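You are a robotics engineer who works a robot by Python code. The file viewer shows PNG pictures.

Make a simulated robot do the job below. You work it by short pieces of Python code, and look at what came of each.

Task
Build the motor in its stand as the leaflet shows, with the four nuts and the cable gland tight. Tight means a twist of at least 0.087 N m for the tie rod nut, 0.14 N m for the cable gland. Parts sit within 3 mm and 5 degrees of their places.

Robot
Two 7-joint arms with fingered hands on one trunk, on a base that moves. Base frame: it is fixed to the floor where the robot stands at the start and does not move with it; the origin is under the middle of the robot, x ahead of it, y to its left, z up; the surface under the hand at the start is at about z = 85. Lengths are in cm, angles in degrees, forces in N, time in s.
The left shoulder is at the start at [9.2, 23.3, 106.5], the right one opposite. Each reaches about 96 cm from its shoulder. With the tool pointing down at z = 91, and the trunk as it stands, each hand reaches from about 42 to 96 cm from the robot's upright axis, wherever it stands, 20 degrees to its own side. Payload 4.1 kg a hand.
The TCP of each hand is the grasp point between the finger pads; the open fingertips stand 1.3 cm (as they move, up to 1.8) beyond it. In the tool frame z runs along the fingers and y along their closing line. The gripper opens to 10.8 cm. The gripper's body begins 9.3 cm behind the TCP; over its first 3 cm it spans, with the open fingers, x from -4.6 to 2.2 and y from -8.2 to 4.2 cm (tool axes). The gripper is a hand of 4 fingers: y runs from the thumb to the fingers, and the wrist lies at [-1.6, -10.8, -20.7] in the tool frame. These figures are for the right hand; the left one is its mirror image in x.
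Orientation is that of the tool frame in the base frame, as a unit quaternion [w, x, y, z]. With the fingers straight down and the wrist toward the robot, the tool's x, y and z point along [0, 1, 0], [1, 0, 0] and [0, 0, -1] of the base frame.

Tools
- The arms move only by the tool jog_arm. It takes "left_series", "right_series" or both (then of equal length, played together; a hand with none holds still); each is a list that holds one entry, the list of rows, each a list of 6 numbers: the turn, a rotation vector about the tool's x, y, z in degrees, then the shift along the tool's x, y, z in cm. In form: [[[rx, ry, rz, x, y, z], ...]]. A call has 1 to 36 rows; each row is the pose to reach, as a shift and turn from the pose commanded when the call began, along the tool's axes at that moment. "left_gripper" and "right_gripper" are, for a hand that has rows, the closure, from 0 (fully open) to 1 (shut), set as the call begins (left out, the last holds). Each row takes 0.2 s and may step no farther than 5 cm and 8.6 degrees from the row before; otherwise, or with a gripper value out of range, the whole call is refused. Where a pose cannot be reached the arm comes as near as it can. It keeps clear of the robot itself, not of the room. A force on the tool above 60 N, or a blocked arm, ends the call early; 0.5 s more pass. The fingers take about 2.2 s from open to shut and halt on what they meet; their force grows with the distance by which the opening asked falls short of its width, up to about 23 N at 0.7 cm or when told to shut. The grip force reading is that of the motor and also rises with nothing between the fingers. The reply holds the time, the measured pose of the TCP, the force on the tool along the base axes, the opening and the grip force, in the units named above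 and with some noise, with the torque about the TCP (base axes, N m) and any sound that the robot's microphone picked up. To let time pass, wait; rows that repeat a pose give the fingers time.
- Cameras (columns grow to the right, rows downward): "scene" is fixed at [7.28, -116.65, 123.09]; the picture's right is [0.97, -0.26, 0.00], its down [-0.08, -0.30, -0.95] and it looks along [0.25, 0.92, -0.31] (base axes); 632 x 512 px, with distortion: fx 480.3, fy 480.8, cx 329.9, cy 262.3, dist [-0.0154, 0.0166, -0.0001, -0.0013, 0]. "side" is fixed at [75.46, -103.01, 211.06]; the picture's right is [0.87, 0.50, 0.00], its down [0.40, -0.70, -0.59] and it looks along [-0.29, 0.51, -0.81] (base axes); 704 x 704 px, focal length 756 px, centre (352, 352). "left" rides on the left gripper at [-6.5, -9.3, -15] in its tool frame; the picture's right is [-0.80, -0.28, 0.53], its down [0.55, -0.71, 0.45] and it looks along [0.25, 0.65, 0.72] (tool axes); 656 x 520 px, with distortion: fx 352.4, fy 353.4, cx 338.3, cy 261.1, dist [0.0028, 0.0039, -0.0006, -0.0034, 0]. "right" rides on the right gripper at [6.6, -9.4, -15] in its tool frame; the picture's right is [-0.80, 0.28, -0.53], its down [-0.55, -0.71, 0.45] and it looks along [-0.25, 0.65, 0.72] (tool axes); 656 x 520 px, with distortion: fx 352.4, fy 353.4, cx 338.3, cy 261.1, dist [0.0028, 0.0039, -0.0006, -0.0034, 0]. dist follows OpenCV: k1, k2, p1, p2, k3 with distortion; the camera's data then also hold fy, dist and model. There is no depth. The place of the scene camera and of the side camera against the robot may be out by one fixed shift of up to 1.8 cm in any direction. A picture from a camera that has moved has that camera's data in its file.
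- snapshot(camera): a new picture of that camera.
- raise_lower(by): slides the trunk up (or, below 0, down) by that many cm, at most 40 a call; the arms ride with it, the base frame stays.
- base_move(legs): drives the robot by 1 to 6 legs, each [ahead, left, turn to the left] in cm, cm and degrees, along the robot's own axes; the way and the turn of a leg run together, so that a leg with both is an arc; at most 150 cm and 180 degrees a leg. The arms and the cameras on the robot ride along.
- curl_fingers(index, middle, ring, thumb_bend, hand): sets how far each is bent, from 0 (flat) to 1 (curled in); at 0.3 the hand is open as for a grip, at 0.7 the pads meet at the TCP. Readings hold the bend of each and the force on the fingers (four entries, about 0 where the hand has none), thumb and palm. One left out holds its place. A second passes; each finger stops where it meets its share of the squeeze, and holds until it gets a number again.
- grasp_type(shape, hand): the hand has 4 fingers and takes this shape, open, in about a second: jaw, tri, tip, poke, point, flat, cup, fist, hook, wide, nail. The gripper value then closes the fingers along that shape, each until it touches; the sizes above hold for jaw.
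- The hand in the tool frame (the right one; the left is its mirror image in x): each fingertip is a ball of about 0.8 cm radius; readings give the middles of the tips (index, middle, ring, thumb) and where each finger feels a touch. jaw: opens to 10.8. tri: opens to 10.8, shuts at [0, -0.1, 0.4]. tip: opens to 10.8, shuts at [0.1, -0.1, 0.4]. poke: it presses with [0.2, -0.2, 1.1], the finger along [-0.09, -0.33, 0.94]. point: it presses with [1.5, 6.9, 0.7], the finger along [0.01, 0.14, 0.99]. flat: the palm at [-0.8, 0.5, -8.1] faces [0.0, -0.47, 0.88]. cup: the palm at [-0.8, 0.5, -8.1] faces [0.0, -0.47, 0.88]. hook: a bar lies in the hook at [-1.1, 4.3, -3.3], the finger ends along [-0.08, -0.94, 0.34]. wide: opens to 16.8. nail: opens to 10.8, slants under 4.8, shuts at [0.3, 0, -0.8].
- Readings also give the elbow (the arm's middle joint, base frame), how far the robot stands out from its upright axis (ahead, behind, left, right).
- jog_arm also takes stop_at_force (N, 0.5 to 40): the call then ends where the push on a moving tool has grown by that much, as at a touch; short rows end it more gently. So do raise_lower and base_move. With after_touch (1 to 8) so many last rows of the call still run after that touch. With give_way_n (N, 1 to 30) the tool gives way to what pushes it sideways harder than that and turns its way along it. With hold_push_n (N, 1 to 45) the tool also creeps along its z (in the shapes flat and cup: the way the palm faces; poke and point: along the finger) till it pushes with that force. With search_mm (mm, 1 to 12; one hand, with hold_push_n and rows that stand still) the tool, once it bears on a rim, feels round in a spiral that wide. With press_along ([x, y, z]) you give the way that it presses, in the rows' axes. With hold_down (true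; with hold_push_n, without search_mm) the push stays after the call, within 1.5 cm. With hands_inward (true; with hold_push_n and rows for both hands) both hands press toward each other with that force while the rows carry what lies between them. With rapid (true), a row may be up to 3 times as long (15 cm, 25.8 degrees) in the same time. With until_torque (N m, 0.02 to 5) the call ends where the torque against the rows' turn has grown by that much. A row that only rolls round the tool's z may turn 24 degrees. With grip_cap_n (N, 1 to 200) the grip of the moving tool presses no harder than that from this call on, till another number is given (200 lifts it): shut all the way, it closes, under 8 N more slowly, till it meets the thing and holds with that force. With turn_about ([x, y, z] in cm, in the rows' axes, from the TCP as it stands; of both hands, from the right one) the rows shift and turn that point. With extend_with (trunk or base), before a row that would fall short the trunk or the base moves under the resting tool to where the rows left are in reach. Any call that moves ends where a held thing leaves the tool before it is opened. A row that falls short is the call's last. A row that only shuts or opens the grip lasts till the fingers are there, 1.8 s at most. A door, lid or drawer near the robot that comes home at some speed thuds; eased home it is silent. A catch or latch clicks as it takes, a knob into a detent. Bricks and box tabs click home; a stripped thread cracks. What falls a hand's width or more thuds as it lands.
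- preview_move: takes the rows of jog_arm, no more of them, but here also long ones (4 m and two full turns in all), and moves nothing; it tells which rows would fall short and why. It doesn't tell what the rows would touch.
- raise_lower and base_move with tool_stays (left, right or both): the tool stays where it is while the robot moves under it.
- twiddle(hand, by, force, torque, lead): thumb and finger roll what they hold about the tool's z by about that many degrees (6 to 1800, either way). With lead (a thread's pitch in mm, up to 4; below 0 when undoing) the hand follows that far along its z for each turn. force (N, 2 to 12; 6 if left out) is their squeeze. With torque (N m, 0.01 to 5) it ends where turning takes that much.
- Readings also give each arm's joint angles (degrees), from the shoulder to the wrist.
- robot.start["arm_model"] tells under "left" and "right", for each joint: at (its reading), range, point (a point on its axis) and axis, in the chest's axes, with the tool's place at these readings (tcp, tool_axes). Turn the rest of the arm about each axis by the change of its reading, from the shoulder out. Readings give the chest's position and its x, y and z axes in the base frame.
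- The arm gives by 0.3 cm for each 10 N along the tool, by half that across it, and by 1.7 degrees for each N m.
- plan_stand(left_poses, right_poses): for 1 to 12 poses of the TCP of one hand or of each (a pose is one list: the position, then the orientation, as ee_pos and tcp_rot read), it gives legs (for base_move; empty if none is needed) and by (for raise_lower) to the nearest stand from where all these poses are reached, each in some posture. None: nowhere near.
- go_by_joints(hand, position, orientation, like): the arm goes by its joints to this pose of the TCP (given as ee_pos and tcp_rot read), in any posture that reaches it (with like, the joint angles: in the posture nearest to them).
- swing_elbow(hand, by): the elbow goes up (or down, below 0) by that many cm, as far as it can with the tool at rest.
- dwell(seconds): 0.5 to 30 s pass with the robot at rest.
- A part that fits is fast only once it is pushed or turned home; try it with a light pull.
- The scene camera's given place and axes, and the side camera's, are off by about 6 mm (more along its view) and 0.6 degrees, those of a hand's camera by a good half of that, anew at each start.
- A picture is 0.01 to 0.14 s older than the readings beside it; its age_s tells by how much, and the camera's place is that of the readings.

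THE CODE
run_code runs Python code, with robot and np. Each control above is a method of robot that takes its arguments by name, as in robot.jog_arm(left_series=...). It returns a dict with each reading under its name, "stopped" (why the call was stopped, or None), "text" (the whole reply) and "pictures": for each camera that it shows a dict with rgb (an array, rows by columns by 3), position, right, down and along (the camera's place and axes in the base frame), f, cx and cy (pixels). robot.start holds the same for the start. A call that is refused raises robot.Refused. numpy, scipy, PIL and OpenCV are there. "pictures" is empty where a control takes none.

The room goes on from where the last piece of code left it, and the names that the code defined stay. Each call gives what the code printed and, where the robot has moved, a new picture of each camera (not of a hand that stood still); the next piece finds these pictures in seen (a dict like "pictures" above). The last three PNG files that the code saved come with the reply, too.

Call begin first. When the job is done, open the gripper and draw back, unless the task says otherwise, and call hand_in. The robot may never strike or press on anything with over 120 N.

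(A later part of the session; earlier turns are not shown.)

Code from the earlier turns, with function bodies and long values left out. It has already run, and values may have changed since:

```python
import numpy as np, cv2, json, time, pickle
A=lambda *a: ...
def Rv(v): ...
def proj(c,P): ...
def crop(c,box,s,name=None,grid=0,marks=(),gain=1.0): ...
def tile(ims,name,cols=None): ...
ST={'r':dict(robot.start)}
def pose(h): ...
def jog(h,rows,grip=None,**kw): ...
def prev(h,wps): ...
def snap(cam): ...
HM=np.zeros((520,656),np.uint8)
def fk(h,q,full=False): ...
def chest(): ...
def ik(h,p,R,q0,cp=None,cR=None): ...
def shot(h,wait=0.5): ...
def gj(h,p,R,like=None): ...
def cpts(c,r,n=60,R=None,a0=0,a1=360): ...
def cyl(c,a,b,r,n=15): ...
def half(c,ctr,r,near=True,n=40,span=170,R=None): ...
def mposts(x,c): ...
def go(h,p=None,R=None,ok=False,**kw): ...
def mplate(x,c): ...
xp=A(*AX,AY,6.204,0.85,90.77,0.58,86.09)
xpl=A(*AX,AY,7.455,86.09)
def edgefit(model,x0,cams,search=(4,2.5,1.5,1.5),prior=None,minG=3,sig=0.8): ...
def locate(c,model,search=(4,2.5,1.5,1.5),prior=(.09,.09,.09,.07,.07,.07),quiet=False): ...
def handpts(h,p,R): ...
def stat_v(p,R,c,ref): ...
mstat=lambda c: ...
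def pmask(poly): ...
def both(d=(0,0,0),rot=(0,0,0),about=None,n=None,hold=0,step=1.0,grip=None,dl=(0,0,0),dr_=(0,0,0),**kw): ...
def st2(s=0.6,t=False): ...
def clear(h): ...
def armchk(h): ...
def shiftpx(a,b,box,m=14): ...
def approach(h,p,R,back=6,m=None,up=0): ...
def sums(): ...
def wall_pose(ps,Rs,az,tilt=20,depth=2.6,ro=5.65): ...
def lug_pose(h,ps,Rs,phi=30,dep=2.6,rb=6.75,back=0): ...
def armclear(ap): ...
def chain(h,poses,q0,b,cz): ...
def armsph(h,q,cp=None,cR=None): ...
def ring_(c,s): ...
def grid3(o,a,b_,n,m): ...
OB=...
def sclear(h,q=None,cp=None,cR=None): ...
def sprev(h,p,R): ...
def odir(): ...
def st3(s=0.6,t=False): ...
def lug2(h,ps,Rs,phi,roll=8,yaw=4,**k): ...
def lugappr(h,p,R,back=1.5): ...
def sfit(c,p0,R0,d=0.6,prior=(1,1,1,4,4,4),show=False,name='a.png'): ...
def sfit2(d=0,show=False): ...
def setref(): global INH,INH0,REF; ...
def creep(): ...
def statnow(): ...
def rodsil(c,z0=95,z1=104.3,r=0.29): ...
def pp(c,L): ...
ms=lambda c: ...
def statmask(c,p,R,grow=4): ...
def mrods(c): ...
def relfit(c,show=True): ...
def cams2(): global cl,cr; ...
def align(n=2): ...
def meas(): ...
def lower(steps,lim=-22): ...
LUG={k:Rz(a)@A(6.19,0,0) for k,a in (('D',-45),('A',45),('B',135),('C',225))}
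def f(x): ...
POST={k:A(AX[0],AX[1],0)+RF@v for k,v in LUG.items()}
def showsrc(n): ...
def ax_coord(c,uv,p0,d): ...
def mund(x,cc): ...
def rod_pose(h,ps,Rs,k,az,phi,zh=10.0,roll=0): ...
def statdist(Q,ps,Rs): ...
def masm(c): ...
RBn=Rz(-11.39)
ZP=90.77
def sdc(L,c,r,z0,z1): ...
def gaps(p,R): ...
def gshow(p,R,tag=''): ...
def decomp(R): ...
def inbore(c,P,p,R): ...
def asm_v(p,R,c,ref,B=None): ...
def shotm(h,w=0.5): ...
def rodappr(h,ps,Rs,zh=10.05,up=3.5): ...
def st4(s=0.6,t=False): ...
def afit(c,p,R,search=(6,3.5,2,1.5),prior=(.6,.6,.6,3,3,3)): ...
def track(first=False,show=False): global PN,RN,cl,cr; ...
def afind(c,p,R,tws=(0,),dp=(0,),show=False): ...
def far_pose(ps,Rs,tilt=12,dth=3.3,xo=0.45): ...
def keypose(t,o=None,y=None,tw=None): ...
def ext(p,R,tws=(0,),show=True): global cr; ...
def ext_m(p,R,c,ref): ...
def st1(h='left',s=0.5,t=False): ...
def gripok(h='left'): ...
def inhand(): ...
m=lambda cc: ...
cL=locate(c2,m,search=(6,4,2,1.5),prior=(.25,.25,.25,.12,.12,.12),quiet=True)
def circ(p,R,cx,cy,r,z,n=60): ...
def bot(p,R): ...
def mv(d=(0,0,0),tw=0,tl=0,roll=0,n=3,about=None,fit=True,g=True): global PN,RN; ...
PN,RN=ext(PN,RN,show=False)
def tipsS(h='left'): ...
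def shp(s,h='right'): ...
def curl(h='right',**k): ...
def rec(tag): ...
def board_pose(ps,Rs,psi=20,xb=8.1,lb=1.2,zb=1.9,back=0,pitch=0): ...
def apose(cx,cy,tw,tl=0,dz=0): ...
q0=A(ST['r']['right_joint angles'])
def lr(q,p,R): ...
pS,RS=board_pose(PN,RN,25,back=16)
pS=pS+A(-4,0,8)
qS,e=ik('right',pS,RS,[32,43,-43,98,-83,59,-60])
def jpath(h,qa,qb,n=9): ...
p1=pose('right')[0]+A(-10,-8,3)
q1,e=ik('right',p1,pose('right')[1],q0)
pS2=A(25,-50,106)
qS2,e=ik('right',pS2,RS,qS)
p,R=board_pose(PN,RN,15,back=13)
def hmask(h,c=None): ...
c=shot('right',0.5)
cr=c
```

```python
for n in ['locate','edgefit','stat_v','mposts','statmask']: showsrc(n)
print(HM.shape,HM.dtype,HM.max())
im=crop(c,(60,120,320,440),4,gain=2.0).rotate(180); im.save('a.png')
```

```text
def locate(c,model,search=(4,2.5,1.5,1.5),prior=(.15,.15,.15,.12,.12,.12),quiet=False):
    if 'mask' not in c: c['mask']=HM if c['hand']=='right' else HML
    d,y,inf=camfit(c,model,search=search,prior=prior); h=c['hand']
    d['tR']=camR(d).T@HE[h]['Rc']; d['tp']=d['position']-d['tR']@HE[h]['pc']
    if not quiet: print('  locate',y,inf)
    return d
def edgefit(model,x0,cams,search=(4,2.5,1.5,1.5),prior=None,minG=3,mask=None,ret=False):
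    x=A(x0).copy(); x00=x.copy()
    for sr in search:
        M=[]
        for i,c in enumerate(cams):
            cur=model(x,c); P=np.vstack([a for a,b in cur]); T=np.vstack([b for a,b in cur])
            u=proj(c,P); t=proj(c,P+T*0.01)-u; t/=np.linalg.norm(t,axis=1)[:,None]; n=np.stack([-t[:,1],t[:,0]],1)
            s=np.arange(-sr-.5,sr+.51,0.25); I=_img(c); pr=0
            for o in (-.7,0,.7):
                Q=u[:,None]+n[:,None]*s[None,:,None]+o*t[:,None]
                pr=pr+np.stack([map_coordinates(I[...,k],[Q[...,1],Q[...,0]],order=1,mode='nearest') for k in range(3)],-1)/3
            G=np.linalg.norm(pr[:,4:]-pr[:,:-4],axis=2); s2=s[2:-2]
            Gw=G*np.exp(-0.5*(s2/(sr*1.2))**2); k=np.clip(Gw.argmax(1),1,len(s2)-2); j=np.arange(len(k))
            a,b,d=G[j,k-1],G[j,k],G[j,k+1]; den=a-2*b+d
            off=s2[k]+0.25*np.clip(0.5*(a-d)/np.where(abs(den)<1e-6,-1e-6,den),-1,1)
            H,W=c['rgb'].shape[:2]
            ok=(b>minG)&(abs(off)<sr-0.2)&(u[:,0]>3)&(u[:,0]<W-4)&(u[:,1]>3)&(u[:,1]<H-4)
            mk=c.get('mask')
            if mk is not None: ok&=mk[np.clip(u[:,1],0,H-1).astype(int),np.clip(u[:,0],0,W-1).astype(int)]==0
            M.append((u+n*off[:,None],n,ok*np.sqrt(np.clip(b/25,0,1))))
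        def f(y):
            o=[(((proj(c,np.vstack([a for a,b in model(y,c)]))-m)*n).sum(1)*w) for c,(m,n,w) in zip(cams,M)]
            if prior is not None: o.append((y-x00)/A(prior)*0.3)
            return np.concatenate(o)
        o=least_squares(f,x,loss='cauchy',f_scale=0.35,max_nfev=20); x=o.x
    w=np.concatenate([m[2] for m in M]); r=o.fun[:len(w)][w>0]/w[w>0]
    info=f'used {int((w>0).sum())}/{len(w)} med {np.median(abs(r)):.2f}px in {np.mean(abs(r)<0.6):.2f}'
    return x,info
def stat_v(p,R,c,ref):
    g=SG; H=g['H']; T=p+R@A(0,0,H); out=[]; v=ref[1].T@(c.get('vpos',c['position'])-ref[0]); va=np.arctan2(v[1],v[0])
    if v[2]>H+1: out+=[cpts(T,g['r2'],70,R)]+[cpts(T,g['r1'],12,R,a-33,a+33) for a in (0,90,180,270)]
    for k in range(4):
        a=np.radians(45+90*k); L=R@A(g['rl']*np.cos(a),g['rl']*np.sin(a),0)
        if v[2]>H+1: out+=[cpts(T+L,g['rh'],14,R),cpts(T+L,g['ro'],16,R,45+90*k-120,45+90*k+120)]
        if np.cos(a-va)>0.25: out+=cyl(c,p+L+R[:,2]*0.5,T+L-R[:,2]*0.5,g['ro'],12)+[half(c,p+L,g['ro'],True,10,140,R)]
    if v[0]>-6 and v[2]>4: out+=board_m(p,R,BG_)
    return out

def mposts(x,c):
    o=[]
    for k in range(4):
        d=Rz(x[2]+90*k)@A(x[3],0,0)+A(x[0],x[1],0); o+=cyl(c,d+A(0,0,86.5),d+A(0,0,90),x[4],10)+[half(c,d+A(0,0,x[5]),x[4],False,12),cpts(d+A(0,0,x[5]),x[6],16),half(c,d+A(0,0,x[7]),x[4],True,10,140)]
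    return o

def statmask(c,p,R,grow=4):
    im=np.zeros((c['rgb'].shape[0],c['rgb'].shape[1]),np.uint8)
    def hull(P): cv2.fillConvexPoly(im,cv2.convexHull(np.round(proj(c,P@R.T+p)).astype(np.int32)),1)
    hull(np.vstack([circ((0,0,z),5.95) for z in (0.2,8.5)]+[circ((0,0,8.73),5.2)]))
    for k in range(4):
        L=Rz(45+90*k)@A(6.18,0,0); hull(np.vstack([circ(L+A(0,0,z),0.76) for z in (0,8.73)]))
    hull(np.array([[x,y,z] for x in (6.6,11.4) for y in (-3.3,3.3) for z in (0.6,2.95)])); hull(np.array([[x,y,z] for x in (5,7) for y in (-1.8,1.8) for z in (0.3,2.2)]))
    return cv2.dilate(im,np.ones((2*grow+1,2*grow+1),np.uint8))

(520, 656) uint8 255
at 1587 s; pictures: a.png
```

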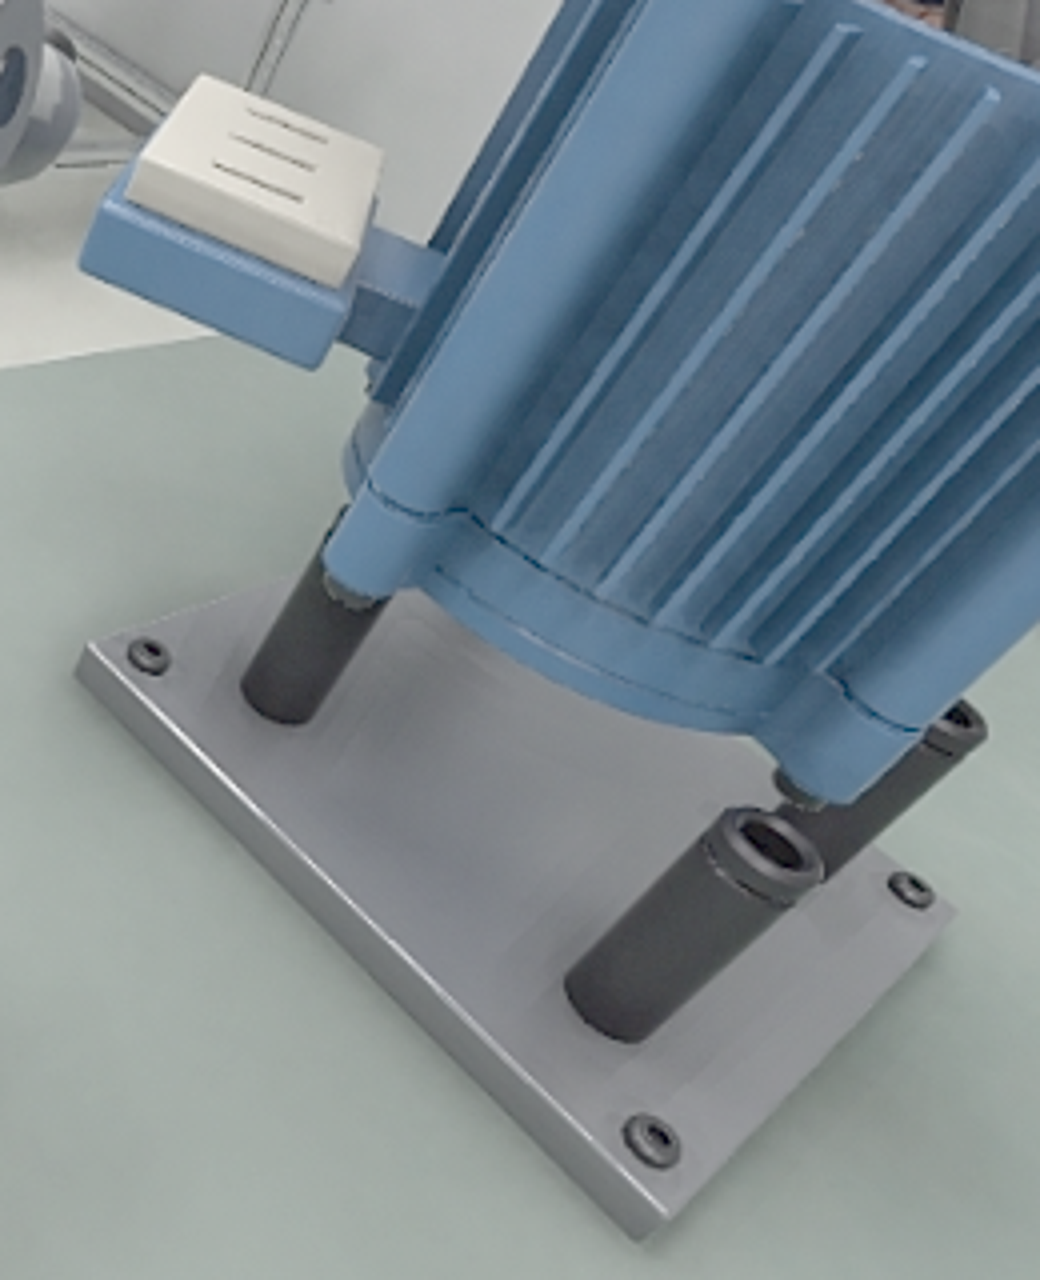

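```python
JM=np.zeros((520,656),np.uint8); cv2.fillPoly(JM,[np.array([(322,285),(340,245),(372,208),(440,168),(495,163),(656,220),(656,520),(570,520),(520,385),(440,462),(345,455),(305,445),(297,402),(362,372),(375,325),(350,315)],np.int32)],255)
def amask(c,p,R,grow=3):
    im=statmask(c,p,R,grow)
    def hull(P): cv2.fillConvexPoly(im,cv2.convexHull(np.round(proj(c,P@R.T+p)).astype(np.int32)),1)
    hull(np.vstack([circ((0,0,z),5.35) for z in (-1.85,0.2)]))
    for v in LUG.values(): hull(np.vstack([circ(v+A(0,0,z),0.9) for z in (-2.2,0.2)]))
    return im
def ext_m2(p,R,c,ref):
    out=ext_m(p,R,c,ref); v=ref[1].T@(c.get('vpos',c['position'])-ref[0]); va=np.degrees(np.arctan2(v[1],v[0]))
    a0=round((va)/90)*90
    out+=[cpts(p+R@A(0,0,-1.7),5.18,20,R,a0-30,a0+30)]
    return out
def ext2(p,R,show=True,mask=None,search=(8,5,3,1.5,1.5),gain=1.7):
    global cr,cL
    HM_=JM if mask is None else mask
    c=shot('right',0); c['mask']=HM_; c['vpos']=c['position'].copy(); cr=c
    m=lambda cc:[a for i,a in enumerate(mposts(xp,cc)) if i//5 in (2,3) and i%5!=9]+[mplate(xpl,cc)[i] for i in (1,2,3)]
    c2=dict(c); c2['mask']=np.maximum(HM_,amask(c,p,R)); cL=locate(c2,m,search=(6,4,2,1.5),prior=(.25,.25,.25,.12,.12,.12),quiet=True); cL['mask']=HM_; cL['vpos']=c['vpos']
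    mod=lambda x,cc,p,R: ext_m2(p+x[:3],Rv(x[3:6])@R,cc,(p,R))
    x,inf=edgefit(lambda x,cc:mod(x,cc,p,R),np.zeros(6),[cL],search=search,prior=[1,1,1,5,5,8]); a,b_=p+x[:3],Rv(x[3:6])@R
    x,inf=edgefit(lambda x,cc:mod(x,cc,a,b_),np.zeros(6),[cL],search=(2.5,1.5),prior=[1,1,1,5,5,8]); a,b_=a+x[:3],Rv(x[3:6])@b_
    tv,tw=decomp(b_); print('   ext bottom',bot(a,b_).round(2),'tilt',tv[:2].round(1),'tw %.1f'%tw,inf,'camshift',(cL['position']-c['position']).round(2))
    if show:
        crop(cL,(0,0,420,520),2.4,gain=gain,marks=[proj(cL,s_) for s_,_ in ext_m2(a,b_,cL,(a,b_))]+[(proj(cL,s_),(0,255,0)) for s_,_ in m(cL)]).rotate(180).save('a.png')
    return a,b_
Pq,Rq=ext2(PN,RN); gshow(Pq,Rq)
```

```text
ext bottom [-1.94 -0.83  0.51] tilt [-0.3  0.3] tw 31.7 used 371/494 med 0.42px in 0.63 camshift [0.08 0.01 0.  ]
 A:d0.54 D:d0.50 B: C: | headB [-0.29  2.12  0.05] C [-4.89  0.81  0.04] A [ 1.01 -2.48  0.12]
at 1587 s; pictures: a.png
```

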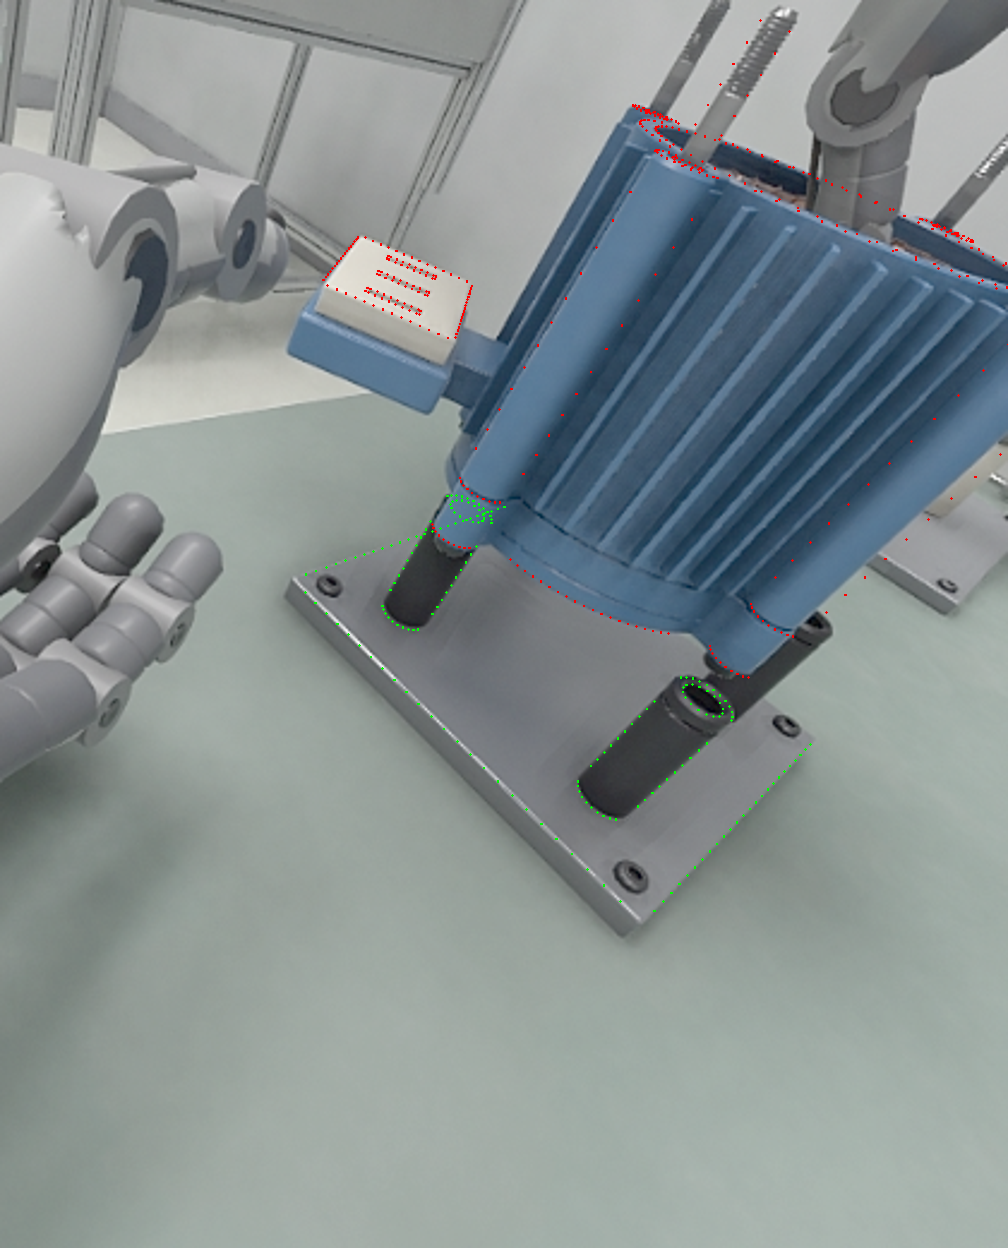

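```python
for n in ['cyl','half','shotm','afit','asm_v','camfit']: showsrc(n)
cl=shotm('left',0); cl['vpos']=cl['position'].copy()
crop(cl,(200,180,656,520),2.4,'b.png',gain=1.7,marks=[proj(cl,s_) for s_,_ in ext_m2(Pq,Rq,cl,(Pq,Rq))]+[(proj(cl,s_),(0,255,0)) for s_,_ in mposts(xp,cl)+mplate(xpl,cl)])
```

```text
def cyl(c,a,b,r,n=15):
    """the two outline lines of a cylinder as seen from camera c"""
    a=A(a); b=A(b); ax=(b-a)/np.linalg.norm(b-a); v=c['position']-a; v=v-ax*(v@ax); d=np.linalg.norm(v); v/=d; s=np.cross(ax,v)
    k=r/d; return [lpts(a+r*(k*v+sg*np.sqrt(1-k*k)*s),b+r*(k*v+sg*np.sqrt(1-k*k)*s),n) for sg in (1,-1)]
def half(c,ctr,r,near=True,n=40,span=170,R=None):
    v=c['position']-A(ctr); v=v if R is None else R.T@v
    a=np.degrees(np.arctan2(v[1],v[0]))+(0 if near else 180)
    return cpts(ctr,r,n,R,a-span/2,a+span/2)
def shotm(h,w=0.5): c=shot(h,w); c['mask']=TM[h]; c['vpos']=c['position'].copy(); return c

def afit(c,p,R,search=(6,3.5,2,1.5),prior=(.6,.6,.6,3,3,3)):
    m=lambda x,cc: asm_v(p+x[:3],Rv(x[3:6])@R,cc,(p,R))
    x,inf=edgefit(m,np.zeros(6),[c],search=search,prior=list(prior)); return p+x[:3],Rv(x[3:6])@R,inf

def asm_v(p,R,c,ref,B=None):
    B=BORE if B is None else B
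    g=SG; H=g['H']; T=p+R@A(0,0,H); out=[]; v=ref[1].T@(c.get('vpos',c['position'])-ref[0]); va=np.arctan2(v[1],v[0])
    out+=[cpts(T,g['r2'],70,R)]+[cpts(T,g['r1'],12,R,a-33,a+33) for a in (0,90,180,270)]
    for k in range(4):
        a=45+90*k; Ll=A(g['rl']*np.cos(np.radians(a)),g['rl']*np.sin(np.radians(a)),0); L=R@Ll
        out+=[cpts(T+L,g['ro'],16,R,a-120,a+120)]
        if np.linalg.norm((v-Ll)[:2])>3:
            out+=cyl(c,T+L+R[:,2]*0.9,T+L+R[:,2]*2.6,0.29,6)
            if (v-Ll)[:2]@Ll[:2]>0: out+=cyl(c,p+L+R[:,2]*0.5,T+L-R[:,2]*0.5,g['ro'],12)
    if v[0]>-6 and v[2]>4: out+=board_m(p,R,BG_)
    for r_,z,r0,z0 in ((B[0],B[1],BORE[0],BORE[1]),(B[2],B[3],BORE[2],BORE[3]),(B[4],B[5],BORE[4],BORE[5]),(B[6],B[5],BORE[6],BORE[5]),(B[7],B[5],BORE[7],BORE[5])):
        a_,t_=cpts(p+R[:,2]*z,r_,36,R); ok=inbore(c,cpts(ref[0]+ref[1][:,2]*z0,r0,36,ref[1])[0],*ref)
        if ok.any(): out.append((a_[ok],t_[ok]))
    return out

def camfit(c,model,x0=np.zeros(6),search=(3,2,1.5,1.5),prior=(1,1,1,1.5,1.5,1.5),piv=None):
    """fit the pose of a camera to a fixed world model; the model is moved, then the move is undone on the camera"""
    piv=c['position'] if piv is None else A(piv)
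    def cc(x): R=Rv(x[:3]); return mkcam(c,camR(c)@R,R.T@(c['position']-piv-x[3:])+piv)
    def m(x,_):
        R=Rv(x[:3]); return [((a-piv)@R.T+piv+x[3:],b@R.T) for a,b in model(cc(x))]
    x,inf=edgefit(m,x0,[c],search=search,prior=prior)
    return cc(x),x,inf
at 1587 s; pictures: b.png
```

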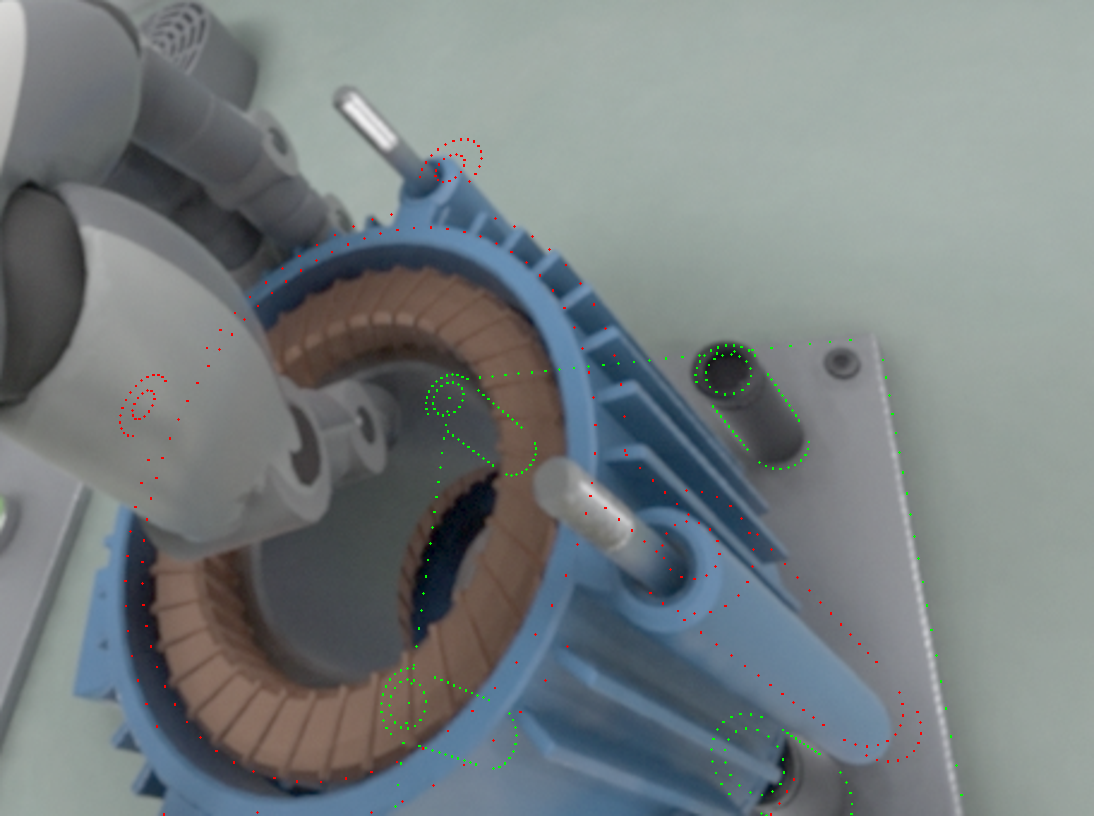

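```python
def camL(p,R):
    c=shotm('left',0); m=lambda cc:[a for i,a in enumerate(mposts(xp,cc)) if i//5 in (2,3)]+[mplate(xpl,cc)[i] for i in (1,2,3)]
    c2=dict(c); c2['mask']=np.maximum(c['mask'],amask(c,p,R,8)); d=locate(c2,m,search=(6,4,2,1.5),prior=(.2,.2,.2,.12,.12,.12),quiet=True); d['mask']=c['mask']; d['vpos']=c['vpos']; d['m']=m; d['shift']=d['position']-c['position']; return d
def camRt(p,R,mask=None):
    c=shot('right',0); c['mask']=JM if mask is None else mask; c['vpos']=c['position'].copy()
    m=lambda cc:[a for i,a in enumerate(mposts(xp,cc)) if i//5 in (2,3)]+[mplate(xpl,cc)[i] for i in (1,2,3)]
    c2=dict(c); c2['mask']=np.maximum(c['mask'],amask(c,p,R,5)); d=locate(c2,m,search=(6,4,2,1.5),prior=(.25,.25,.25,.12,.12,.12),quiet=True); d['mask']=c['mask']; d['vpos']=c['vpos']; d['m']=m; d['shift']=d['position']-c['position']; return d
def amod(p,R,cc,ref):
    if cc['hand']=='left':
        o=asm_v(p,R,cc,ref); return o+[half(cc,p+R@(LUG['A']+A(0,0,-1.7)),0.72,True,10,140,R)]
    return ext_m2(p,R,cc,ref)
def jfit(p,R,cams,search=(8,5,3,1.5,1.5),prior=[1,1,1,5,5,8]):
    for s in (search,(2.5,1.5)):
        x,inf=edgefit(lambda x,cc:amod(p+x[:3],Rv(x[3:6])@R,cc,(p,R)),np.zeros(6),cams,search=s,prior=prior); p,R=p+x[:3],Rv(x[3:6])@R
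    tv,tw=decomp(R); print('   fit',[c['hand'][0] for c in cams],'bottom',bot(p,R).round(2),'tilt',tv[:2].round(1),'tw %.1f'%tw,inf); return p,R
def jshow(p,R,cams):
    ims=[]
    for c in cams:
        mk=[proj(c,s_) for s_,_ in amod(p,R,c,(p,R))]+[(proj(c,s_),(0,255,0)) for s_,_ in c['m'](c)]
        ims.append(crop(c,(200,140,656,520),2.1,gain=1.7,marks=mk) if c['hand']=='left' else crop(c,(0,0,430,520),1.9,gain=1.7,marks=mk).rotate(180))
    tile(ims,'a.png')
dl=camL(PN,RN); dr=camRt(PN,RN); print(dl['shift'],dr['shift'])
a,b=jfit(PN,RN,[dl],search=(12,8,5,3,1.5)); a2,b2=jfit(a,b,[dr]); a,b=jfit(a,b,[dl,dr]); jshow(a,b,[dl,dr])
```

```text
[-0.04 -0.01 -0.05] [0.08 0.01 0.  ]
   fit ['l'] bottom [-2.2  -0.33  0.39] tilt [0.1 0.1] tw 32.5 used 153/426 med 0.31px in 0.76
   fit ['r'] bottom [-1.94 -0.82  0.51] tilt [-0.3  0.4] tw 31.7 used 365/494 med 0.41px in 0.64
   fit ['l', 'r'] bottom [-2.21 -0.35  0.43] tilt [0.1 0.2] tw 32.3 used 522/920 med 0.45px in 0.63
at 1587 s; pictures: a.png
```

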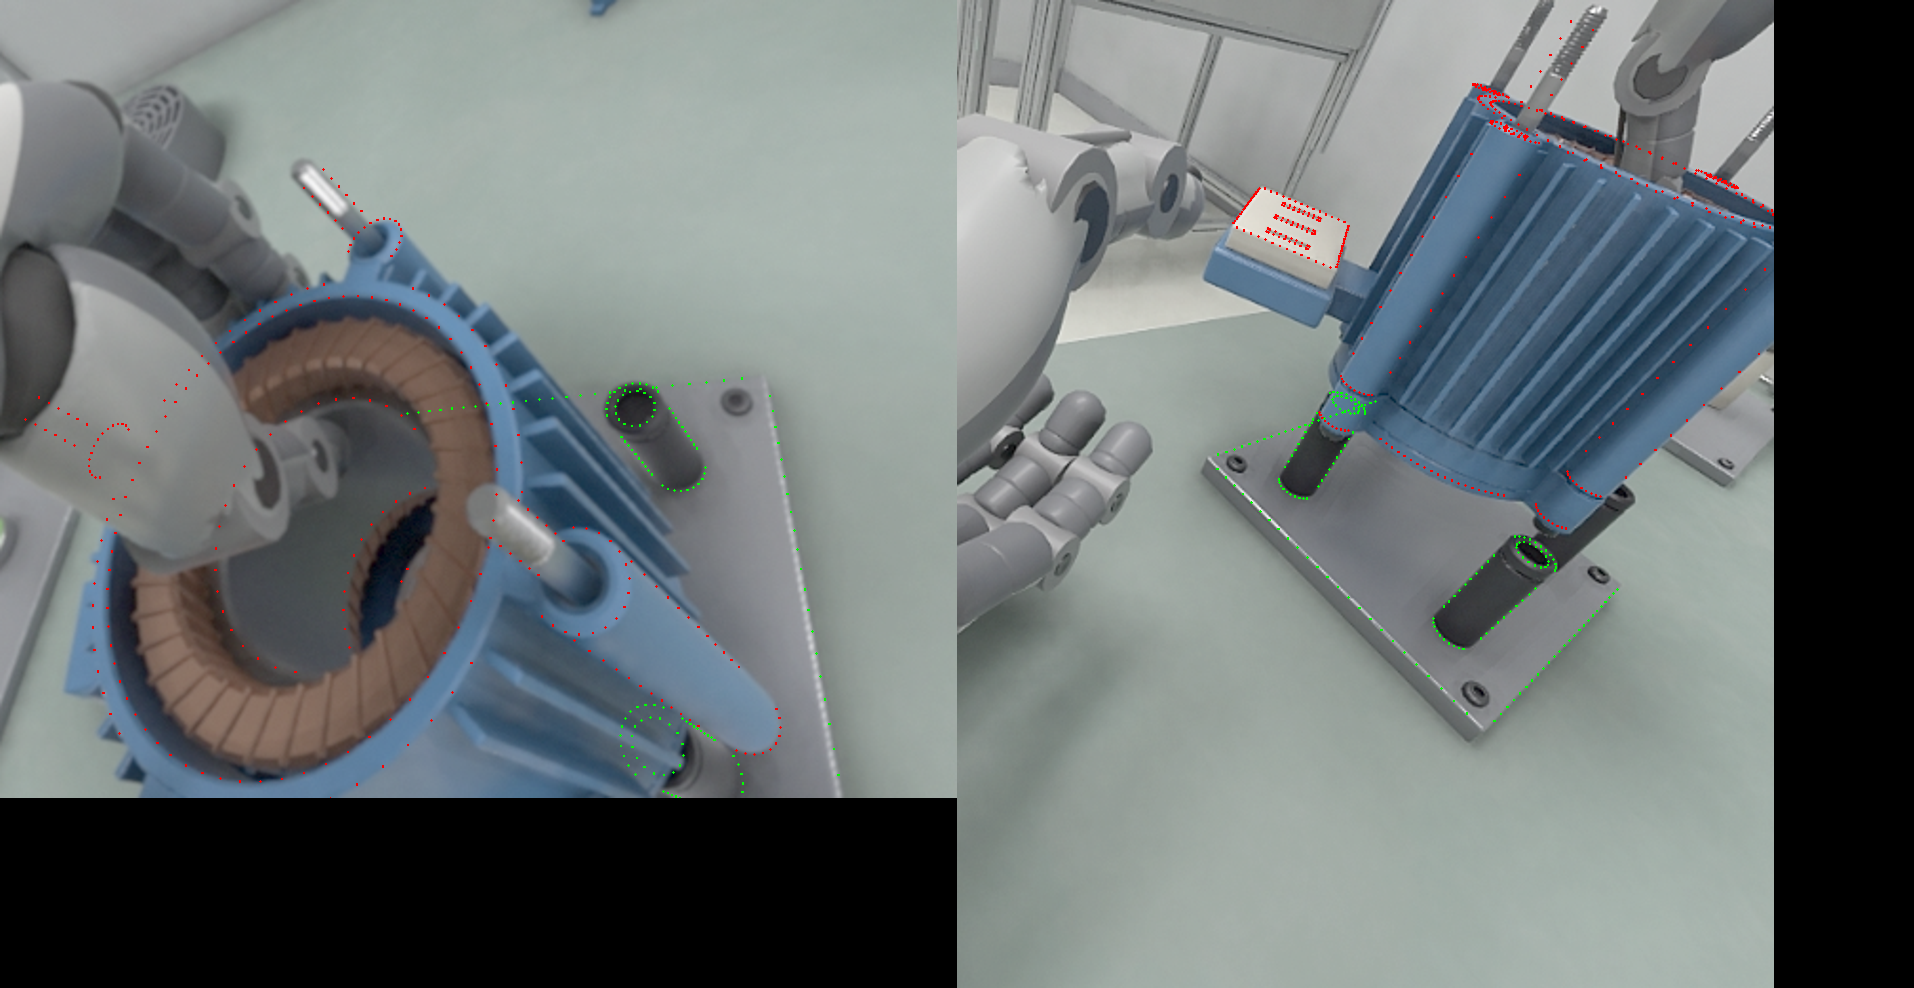

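```python
def ext_m2(p,R,c,ref,ZU=-1.86):
    out=stat_v(p,R,c,ref); v=ref[1].T@(c.get('vpos',c['position'])-ref[0]); va=np.degrees(np.arctan2(v[1],v[0]))
    for k,L in LUG.items():
        if (v-L)[:2]@L[:2]>0: out+=cyl(c,p+R@(L+A(0,0,9.3)),p+R@(L+A(0,0,11.4)),0.29,6)+[half(c,p+R@(L+A(0,0,ZU)),0.72,True,10,140,R)]
    a0=round((va)/90)*90
    return out+[cpts(p+R@A(0,0,ZU),5.18,20,R,a0-30,a0+30)]
a2,b2=jfit(a,b,[dr]); a,b=jfit(a,b,[dl,dr]); PN,RN=a,b
p,R=board_pose(PN,RN,15,back=6.0); go('right',p,R,stop_at_force=3,step=2); st1()
dr=camRt(PN,RN); dl=camL(PN,RN); a2,b2=jfit(PN,RN,[dr]); PN,RN=jfit(PN,RN,[dl,dr]); jshow(PN,RN,[dl,dr]); print(dr['shift'])
T=(A(ST['r']['right_fingertips'])@dr['tR'].T+dr['tp']-a2)@b2; print(T.round(2))
```

```text
fit ['r'] bottom [-2.07 -0.58  0.49] tilt [-0.3  0.1] tw 32.2 used 364/494 med 0.40px in 0.66
   fit ['l', 'r'] bottom [-2.21 -0.35  0.42] tilt [0.1 0.2] tw 32.3 used 529/920 med 0.43px in 0.64
[r] t=1591 p=[ 28.62 -27.55  94.78] yaw=-176.9 tilt=90.0 F=[ 0.2  0.5 -0.2] T=[-0.04 -0.01  0.02] w=5.36 g=0.1 ff=[0.0, 0.0, 0.0, 0.0, 0.1, 0.1]  
   l F [5.5 2.3 3.7] tool [-0.4  6.5 -2.6] T [-0.03  0.05  0.14] ff [16.1  8.7  3.5 22.   0. ] y [ 2.02  2.02  1.39 -1.24]
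   fit ['r'] bottom [-2.14 -0.51  0.46] tilt [-0.2  0.1] tw 32.8 used 323/494 med 0.40px in 0.65
   fit ['l', 'r'] bottom [-2.21 -0.37  0.4 ] tilt [0.  0.1] tw 32.4 used 490/921 med 0.39px in 0.67
[0.03 0.07 0.04]
[[ 8.87  4.75 -1.54]
 [10.69  4.28 -1.62]
 [12.32  4.1  -1.64]
 [ 9.85  4.51  5.31]]
at 1591 s; pictures: scene, right, side, a.png
```

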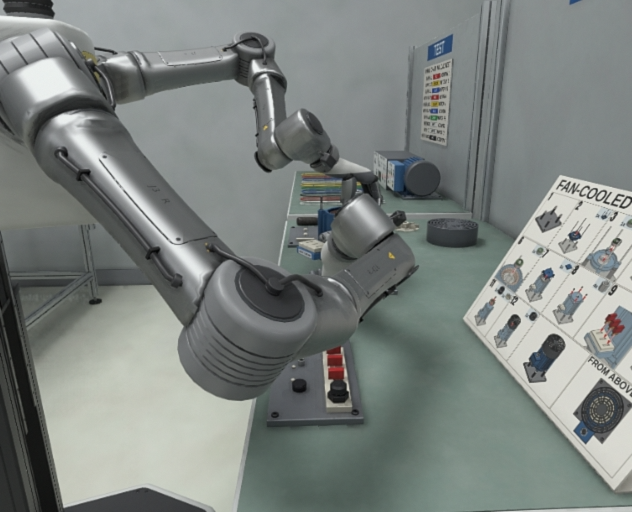

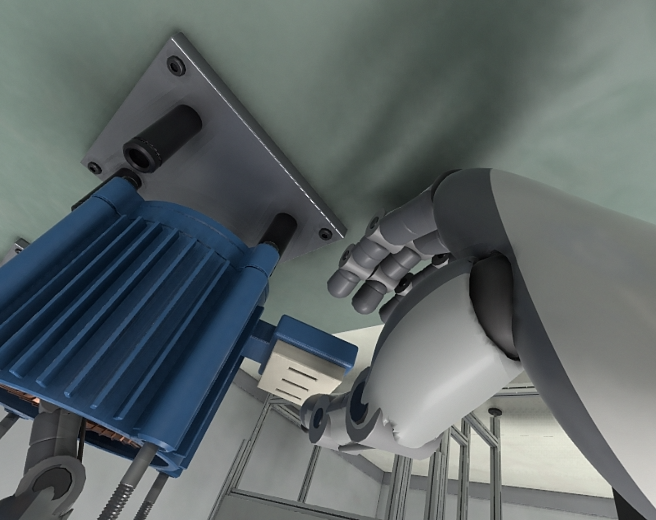

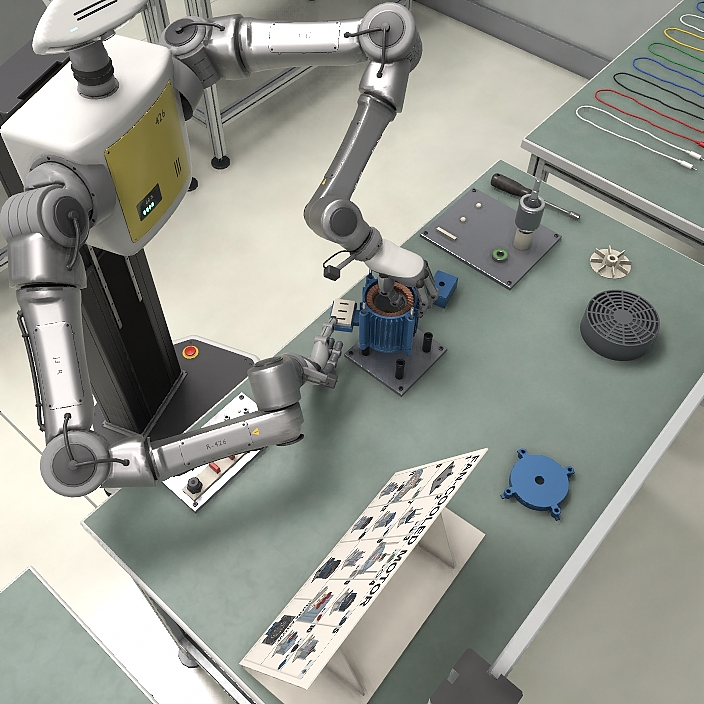

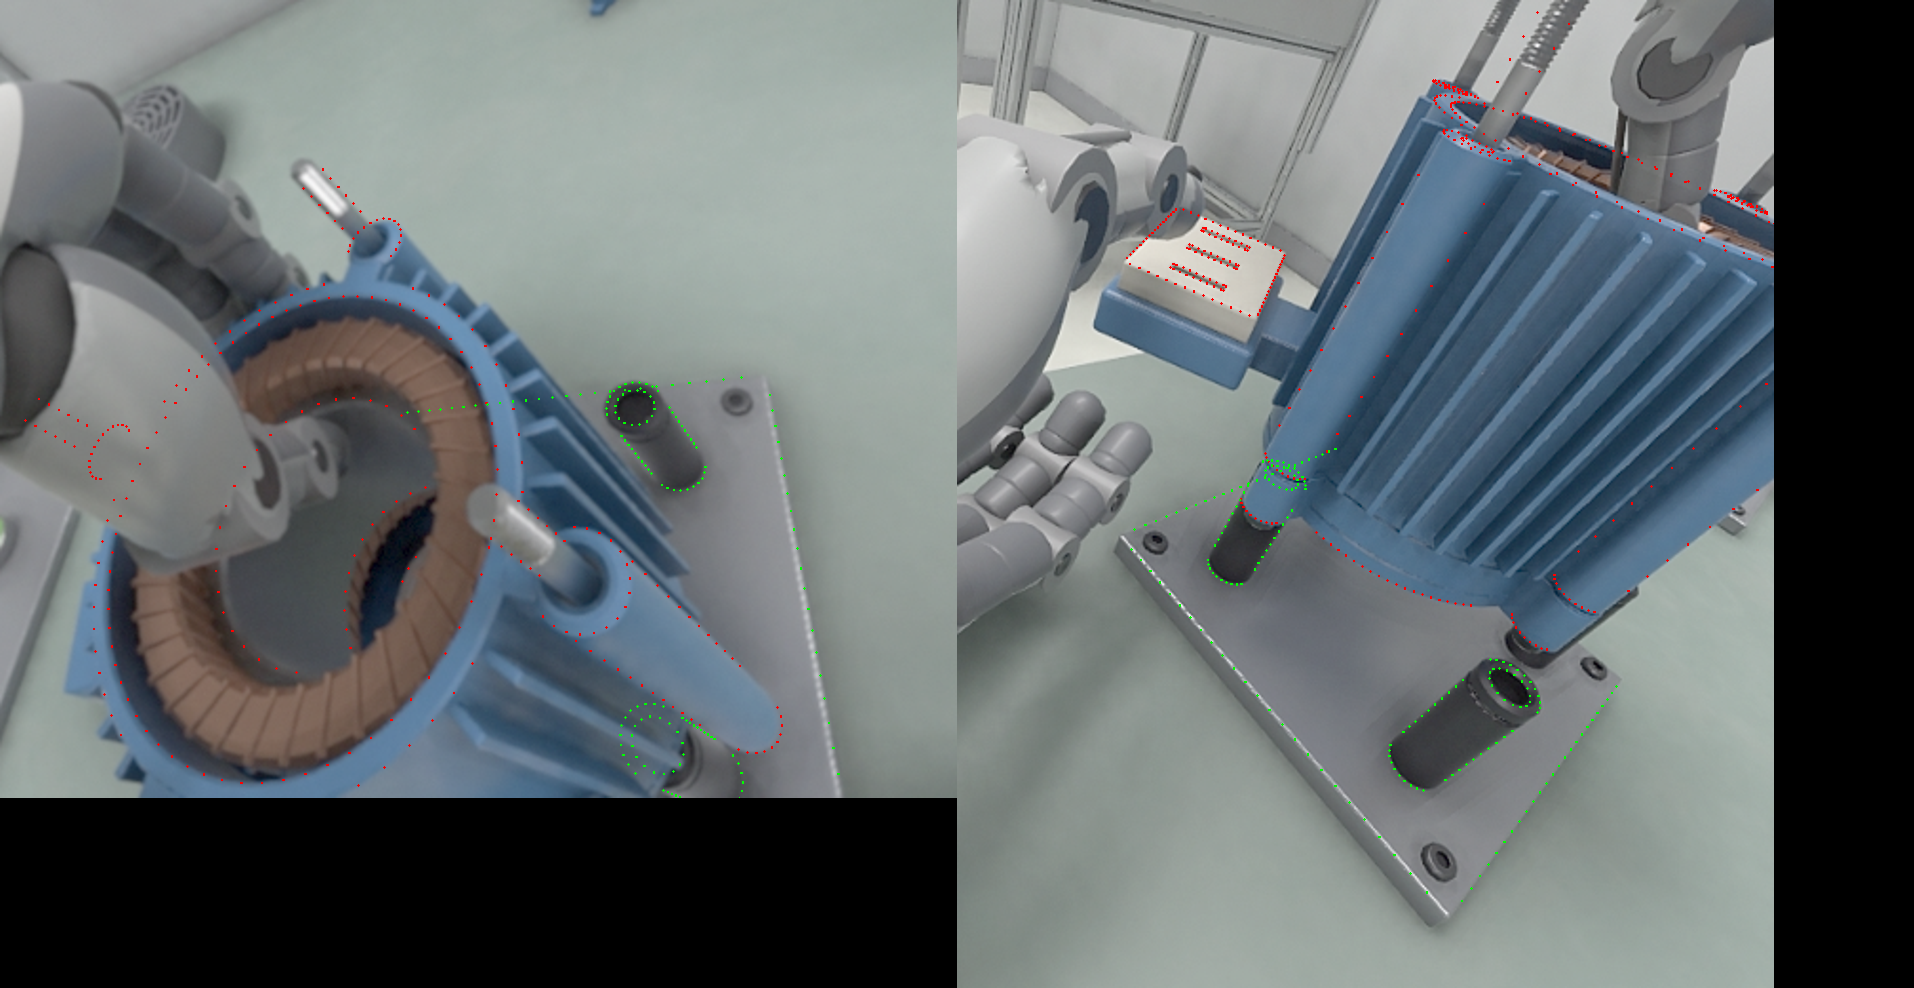

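```python
p,R=board_pose(PN,RN,15,lb=1.6,xb=8.15); go('right',p,R,stop_at_force=2.5,step=1.5); st1()
jog('right',[[0]*6]*2,grip=0.68,grip_cap_n=5); st1('right')
jog('right',[[0]*6]*6,grip=1.0,grip_cap_n=6); st1('right',t=True); st1()
```

```text
[r] t=1594 p=[ 27.9  -21.12  94.73] yaw=164.4 tilt=90.1 F=[-0.1  0.6  0.1] T=[0.03 0.02 0.02] w=5.36 g=0.0 ff=[0.0, 0.0, 0.1, 0.1, 0.0, 0.0]  
   l F [6.1 2.2 3.6] tool [-0.8  6.9 -2.4] T [-0.08  0.03  0.13] ff [16.1  8.6  4.1 22.4  0. ] y [ 2.02  2.02  1.43 -1.24]
   r F [ 0.1  0.2 -0.2] tool [0.1 0.2 0.1] T [-0.02 -0.04 -0.01] ff [0.  0.1 0.  0.  0. ] y [ 2.41  2.59  2.47 -2.61]
   r F [-0.9 -0.5  1.8] tool [-1.  -1.8 -0.2] T [-0.    0.01 -0.01] ff [2.3 1.1 0.5 5.8 0. ] y [ 1.78  1.87  1.8  -1.66]
  touch [' [[0.82, 1.22, 0.4], [-0.99, 1.28, 0.42], [-2.8, 1.17, 0.03], [-0.07, -1.08, 0.19]]'] tips [[0.87, 1.78, 0.33], [-0.02, -1.66, 0.34]]
   l F [5.  0.2 7.3] tool [-1.9  5.8 -6.5] T [-0.07  0.09  0.13] ff [16.2  8.   2.6 23.4  0. ] y [ 2.07  2.1   1.51 -1.11]
at 1601 s; pictures: scene, right, side
```

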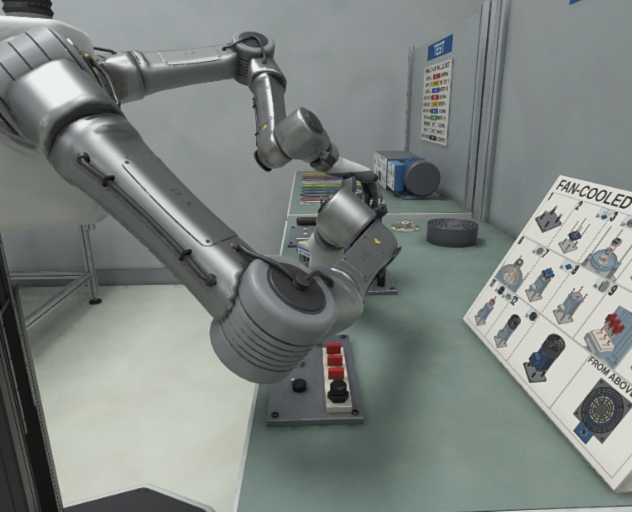

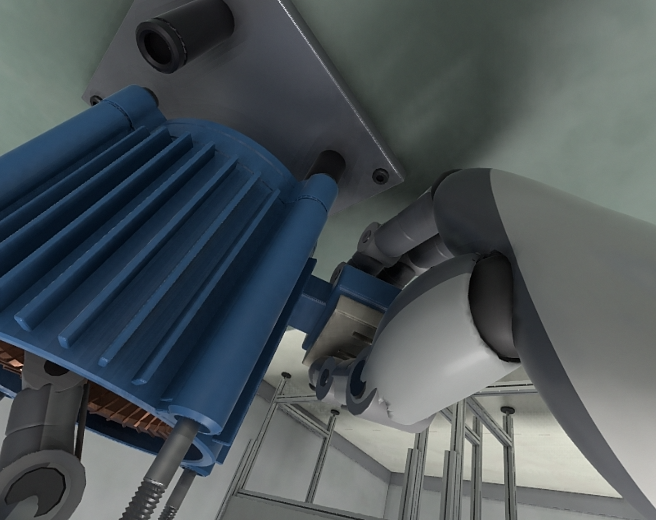

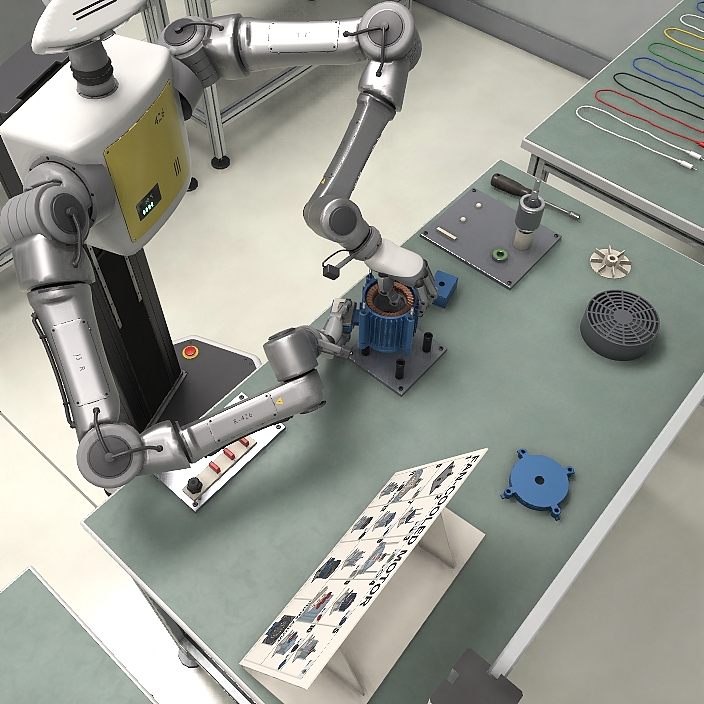

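```python
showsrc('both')
jog('right',[[0]*6]*4,grip=1.0,grip_cap_n=14); st1('right'); 
jog('right',[[0]*6]*4,grip=1.0,grip_cap_n=200); st1('right'); st1()
JM2=np.zeros((520,656),np.uint8); cv2.fillPoly(JM2,[np.array([(338,262),(358,222),(440,168),(495,163),(656,220),(656,520),(570,520),(520,385),(425,438),(345,418),(308,400),(305,362),(360,348),(398,292)],np.int32)],255)
def jm(show=True,g=True):
    global PN,RN,dl,dr
    dr=camRt(PN,RN,JM2); dl=camL(PN,RN); PN,RN=jfit(PN,RN,[dl,dr])
    if show: jshow(PN,RN,[dl,dr])
    if g:
        hb={k:((PN+RN@(LUG[k]+A(0,0,-2.13))-POST[k]-A(0,0,ZP))@RBn).round(2) for k in 'ABCD'}; b=bot(PN,RN)
        print('   heads',' '.join('%s(%.2f,%.2f,%.2f)|%.2f'%(k,*v,np.hypot(*v[:2])) for k,v in hb.items()),' coverA %.2f D %.2f'%(6.05-np.hypot(b[0]+4.38,b[1]+4.38),6.05-np.hypot(b[0]+4.38,b[1]-4.38)))
jm(); print(dr['shift'],dl['shift']); jfit(PN,RN,[dr]); jfit(PN,RN,[dl]);
```

```text
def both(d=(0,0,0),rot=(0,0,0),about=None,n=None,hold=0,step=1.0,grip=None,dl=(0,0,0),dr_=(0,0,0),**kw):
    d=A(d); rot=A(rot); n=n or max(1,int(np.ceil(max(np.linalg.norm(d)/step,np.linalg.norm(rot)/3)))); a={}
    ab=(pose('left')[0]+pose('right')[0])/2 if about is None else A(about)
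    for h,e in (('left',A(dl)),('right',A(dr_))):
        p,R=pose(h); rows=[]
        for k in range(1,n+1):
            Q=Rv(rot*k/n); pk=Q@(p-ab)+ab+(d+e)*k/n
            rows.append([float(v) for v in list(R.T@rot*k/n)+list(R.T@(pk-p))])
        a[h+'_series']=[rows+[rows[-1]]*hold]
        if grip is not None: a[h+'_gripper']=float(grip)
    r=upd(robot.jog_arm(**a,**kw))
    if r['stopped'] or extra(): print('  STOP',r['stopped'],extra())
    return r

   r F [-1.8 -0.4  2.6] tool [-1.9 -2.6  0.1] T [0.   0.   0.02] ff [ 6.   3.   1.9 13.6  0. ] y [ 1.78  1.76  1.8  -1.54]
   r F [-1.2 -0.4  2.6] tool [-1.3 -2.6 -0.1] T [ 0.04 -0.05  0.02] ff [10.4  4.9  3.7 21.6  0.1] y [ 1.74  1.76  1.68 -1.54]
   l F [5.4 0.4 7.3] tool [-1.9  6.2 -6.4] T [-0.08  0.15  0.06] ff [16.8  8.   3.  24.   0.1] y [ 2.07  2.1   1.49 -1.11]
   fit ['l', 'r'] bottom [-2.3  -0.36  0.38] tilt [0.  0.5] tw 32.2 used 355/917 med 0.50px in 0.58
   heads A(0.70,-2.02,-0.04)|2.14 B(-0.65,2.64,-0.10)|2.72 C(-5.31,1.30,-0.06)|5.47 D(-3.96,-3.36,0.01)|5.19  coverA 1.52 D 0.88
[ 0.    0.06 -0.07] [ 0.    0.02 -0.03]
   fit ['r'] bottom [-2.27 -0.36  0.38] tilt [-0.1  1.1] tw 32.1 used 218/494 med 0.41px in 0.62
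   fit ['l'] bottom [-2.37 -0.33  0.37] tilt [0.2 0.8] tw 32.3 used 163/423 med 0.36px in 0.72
at 1605 s; pictures: scene, right, side, a.png
```

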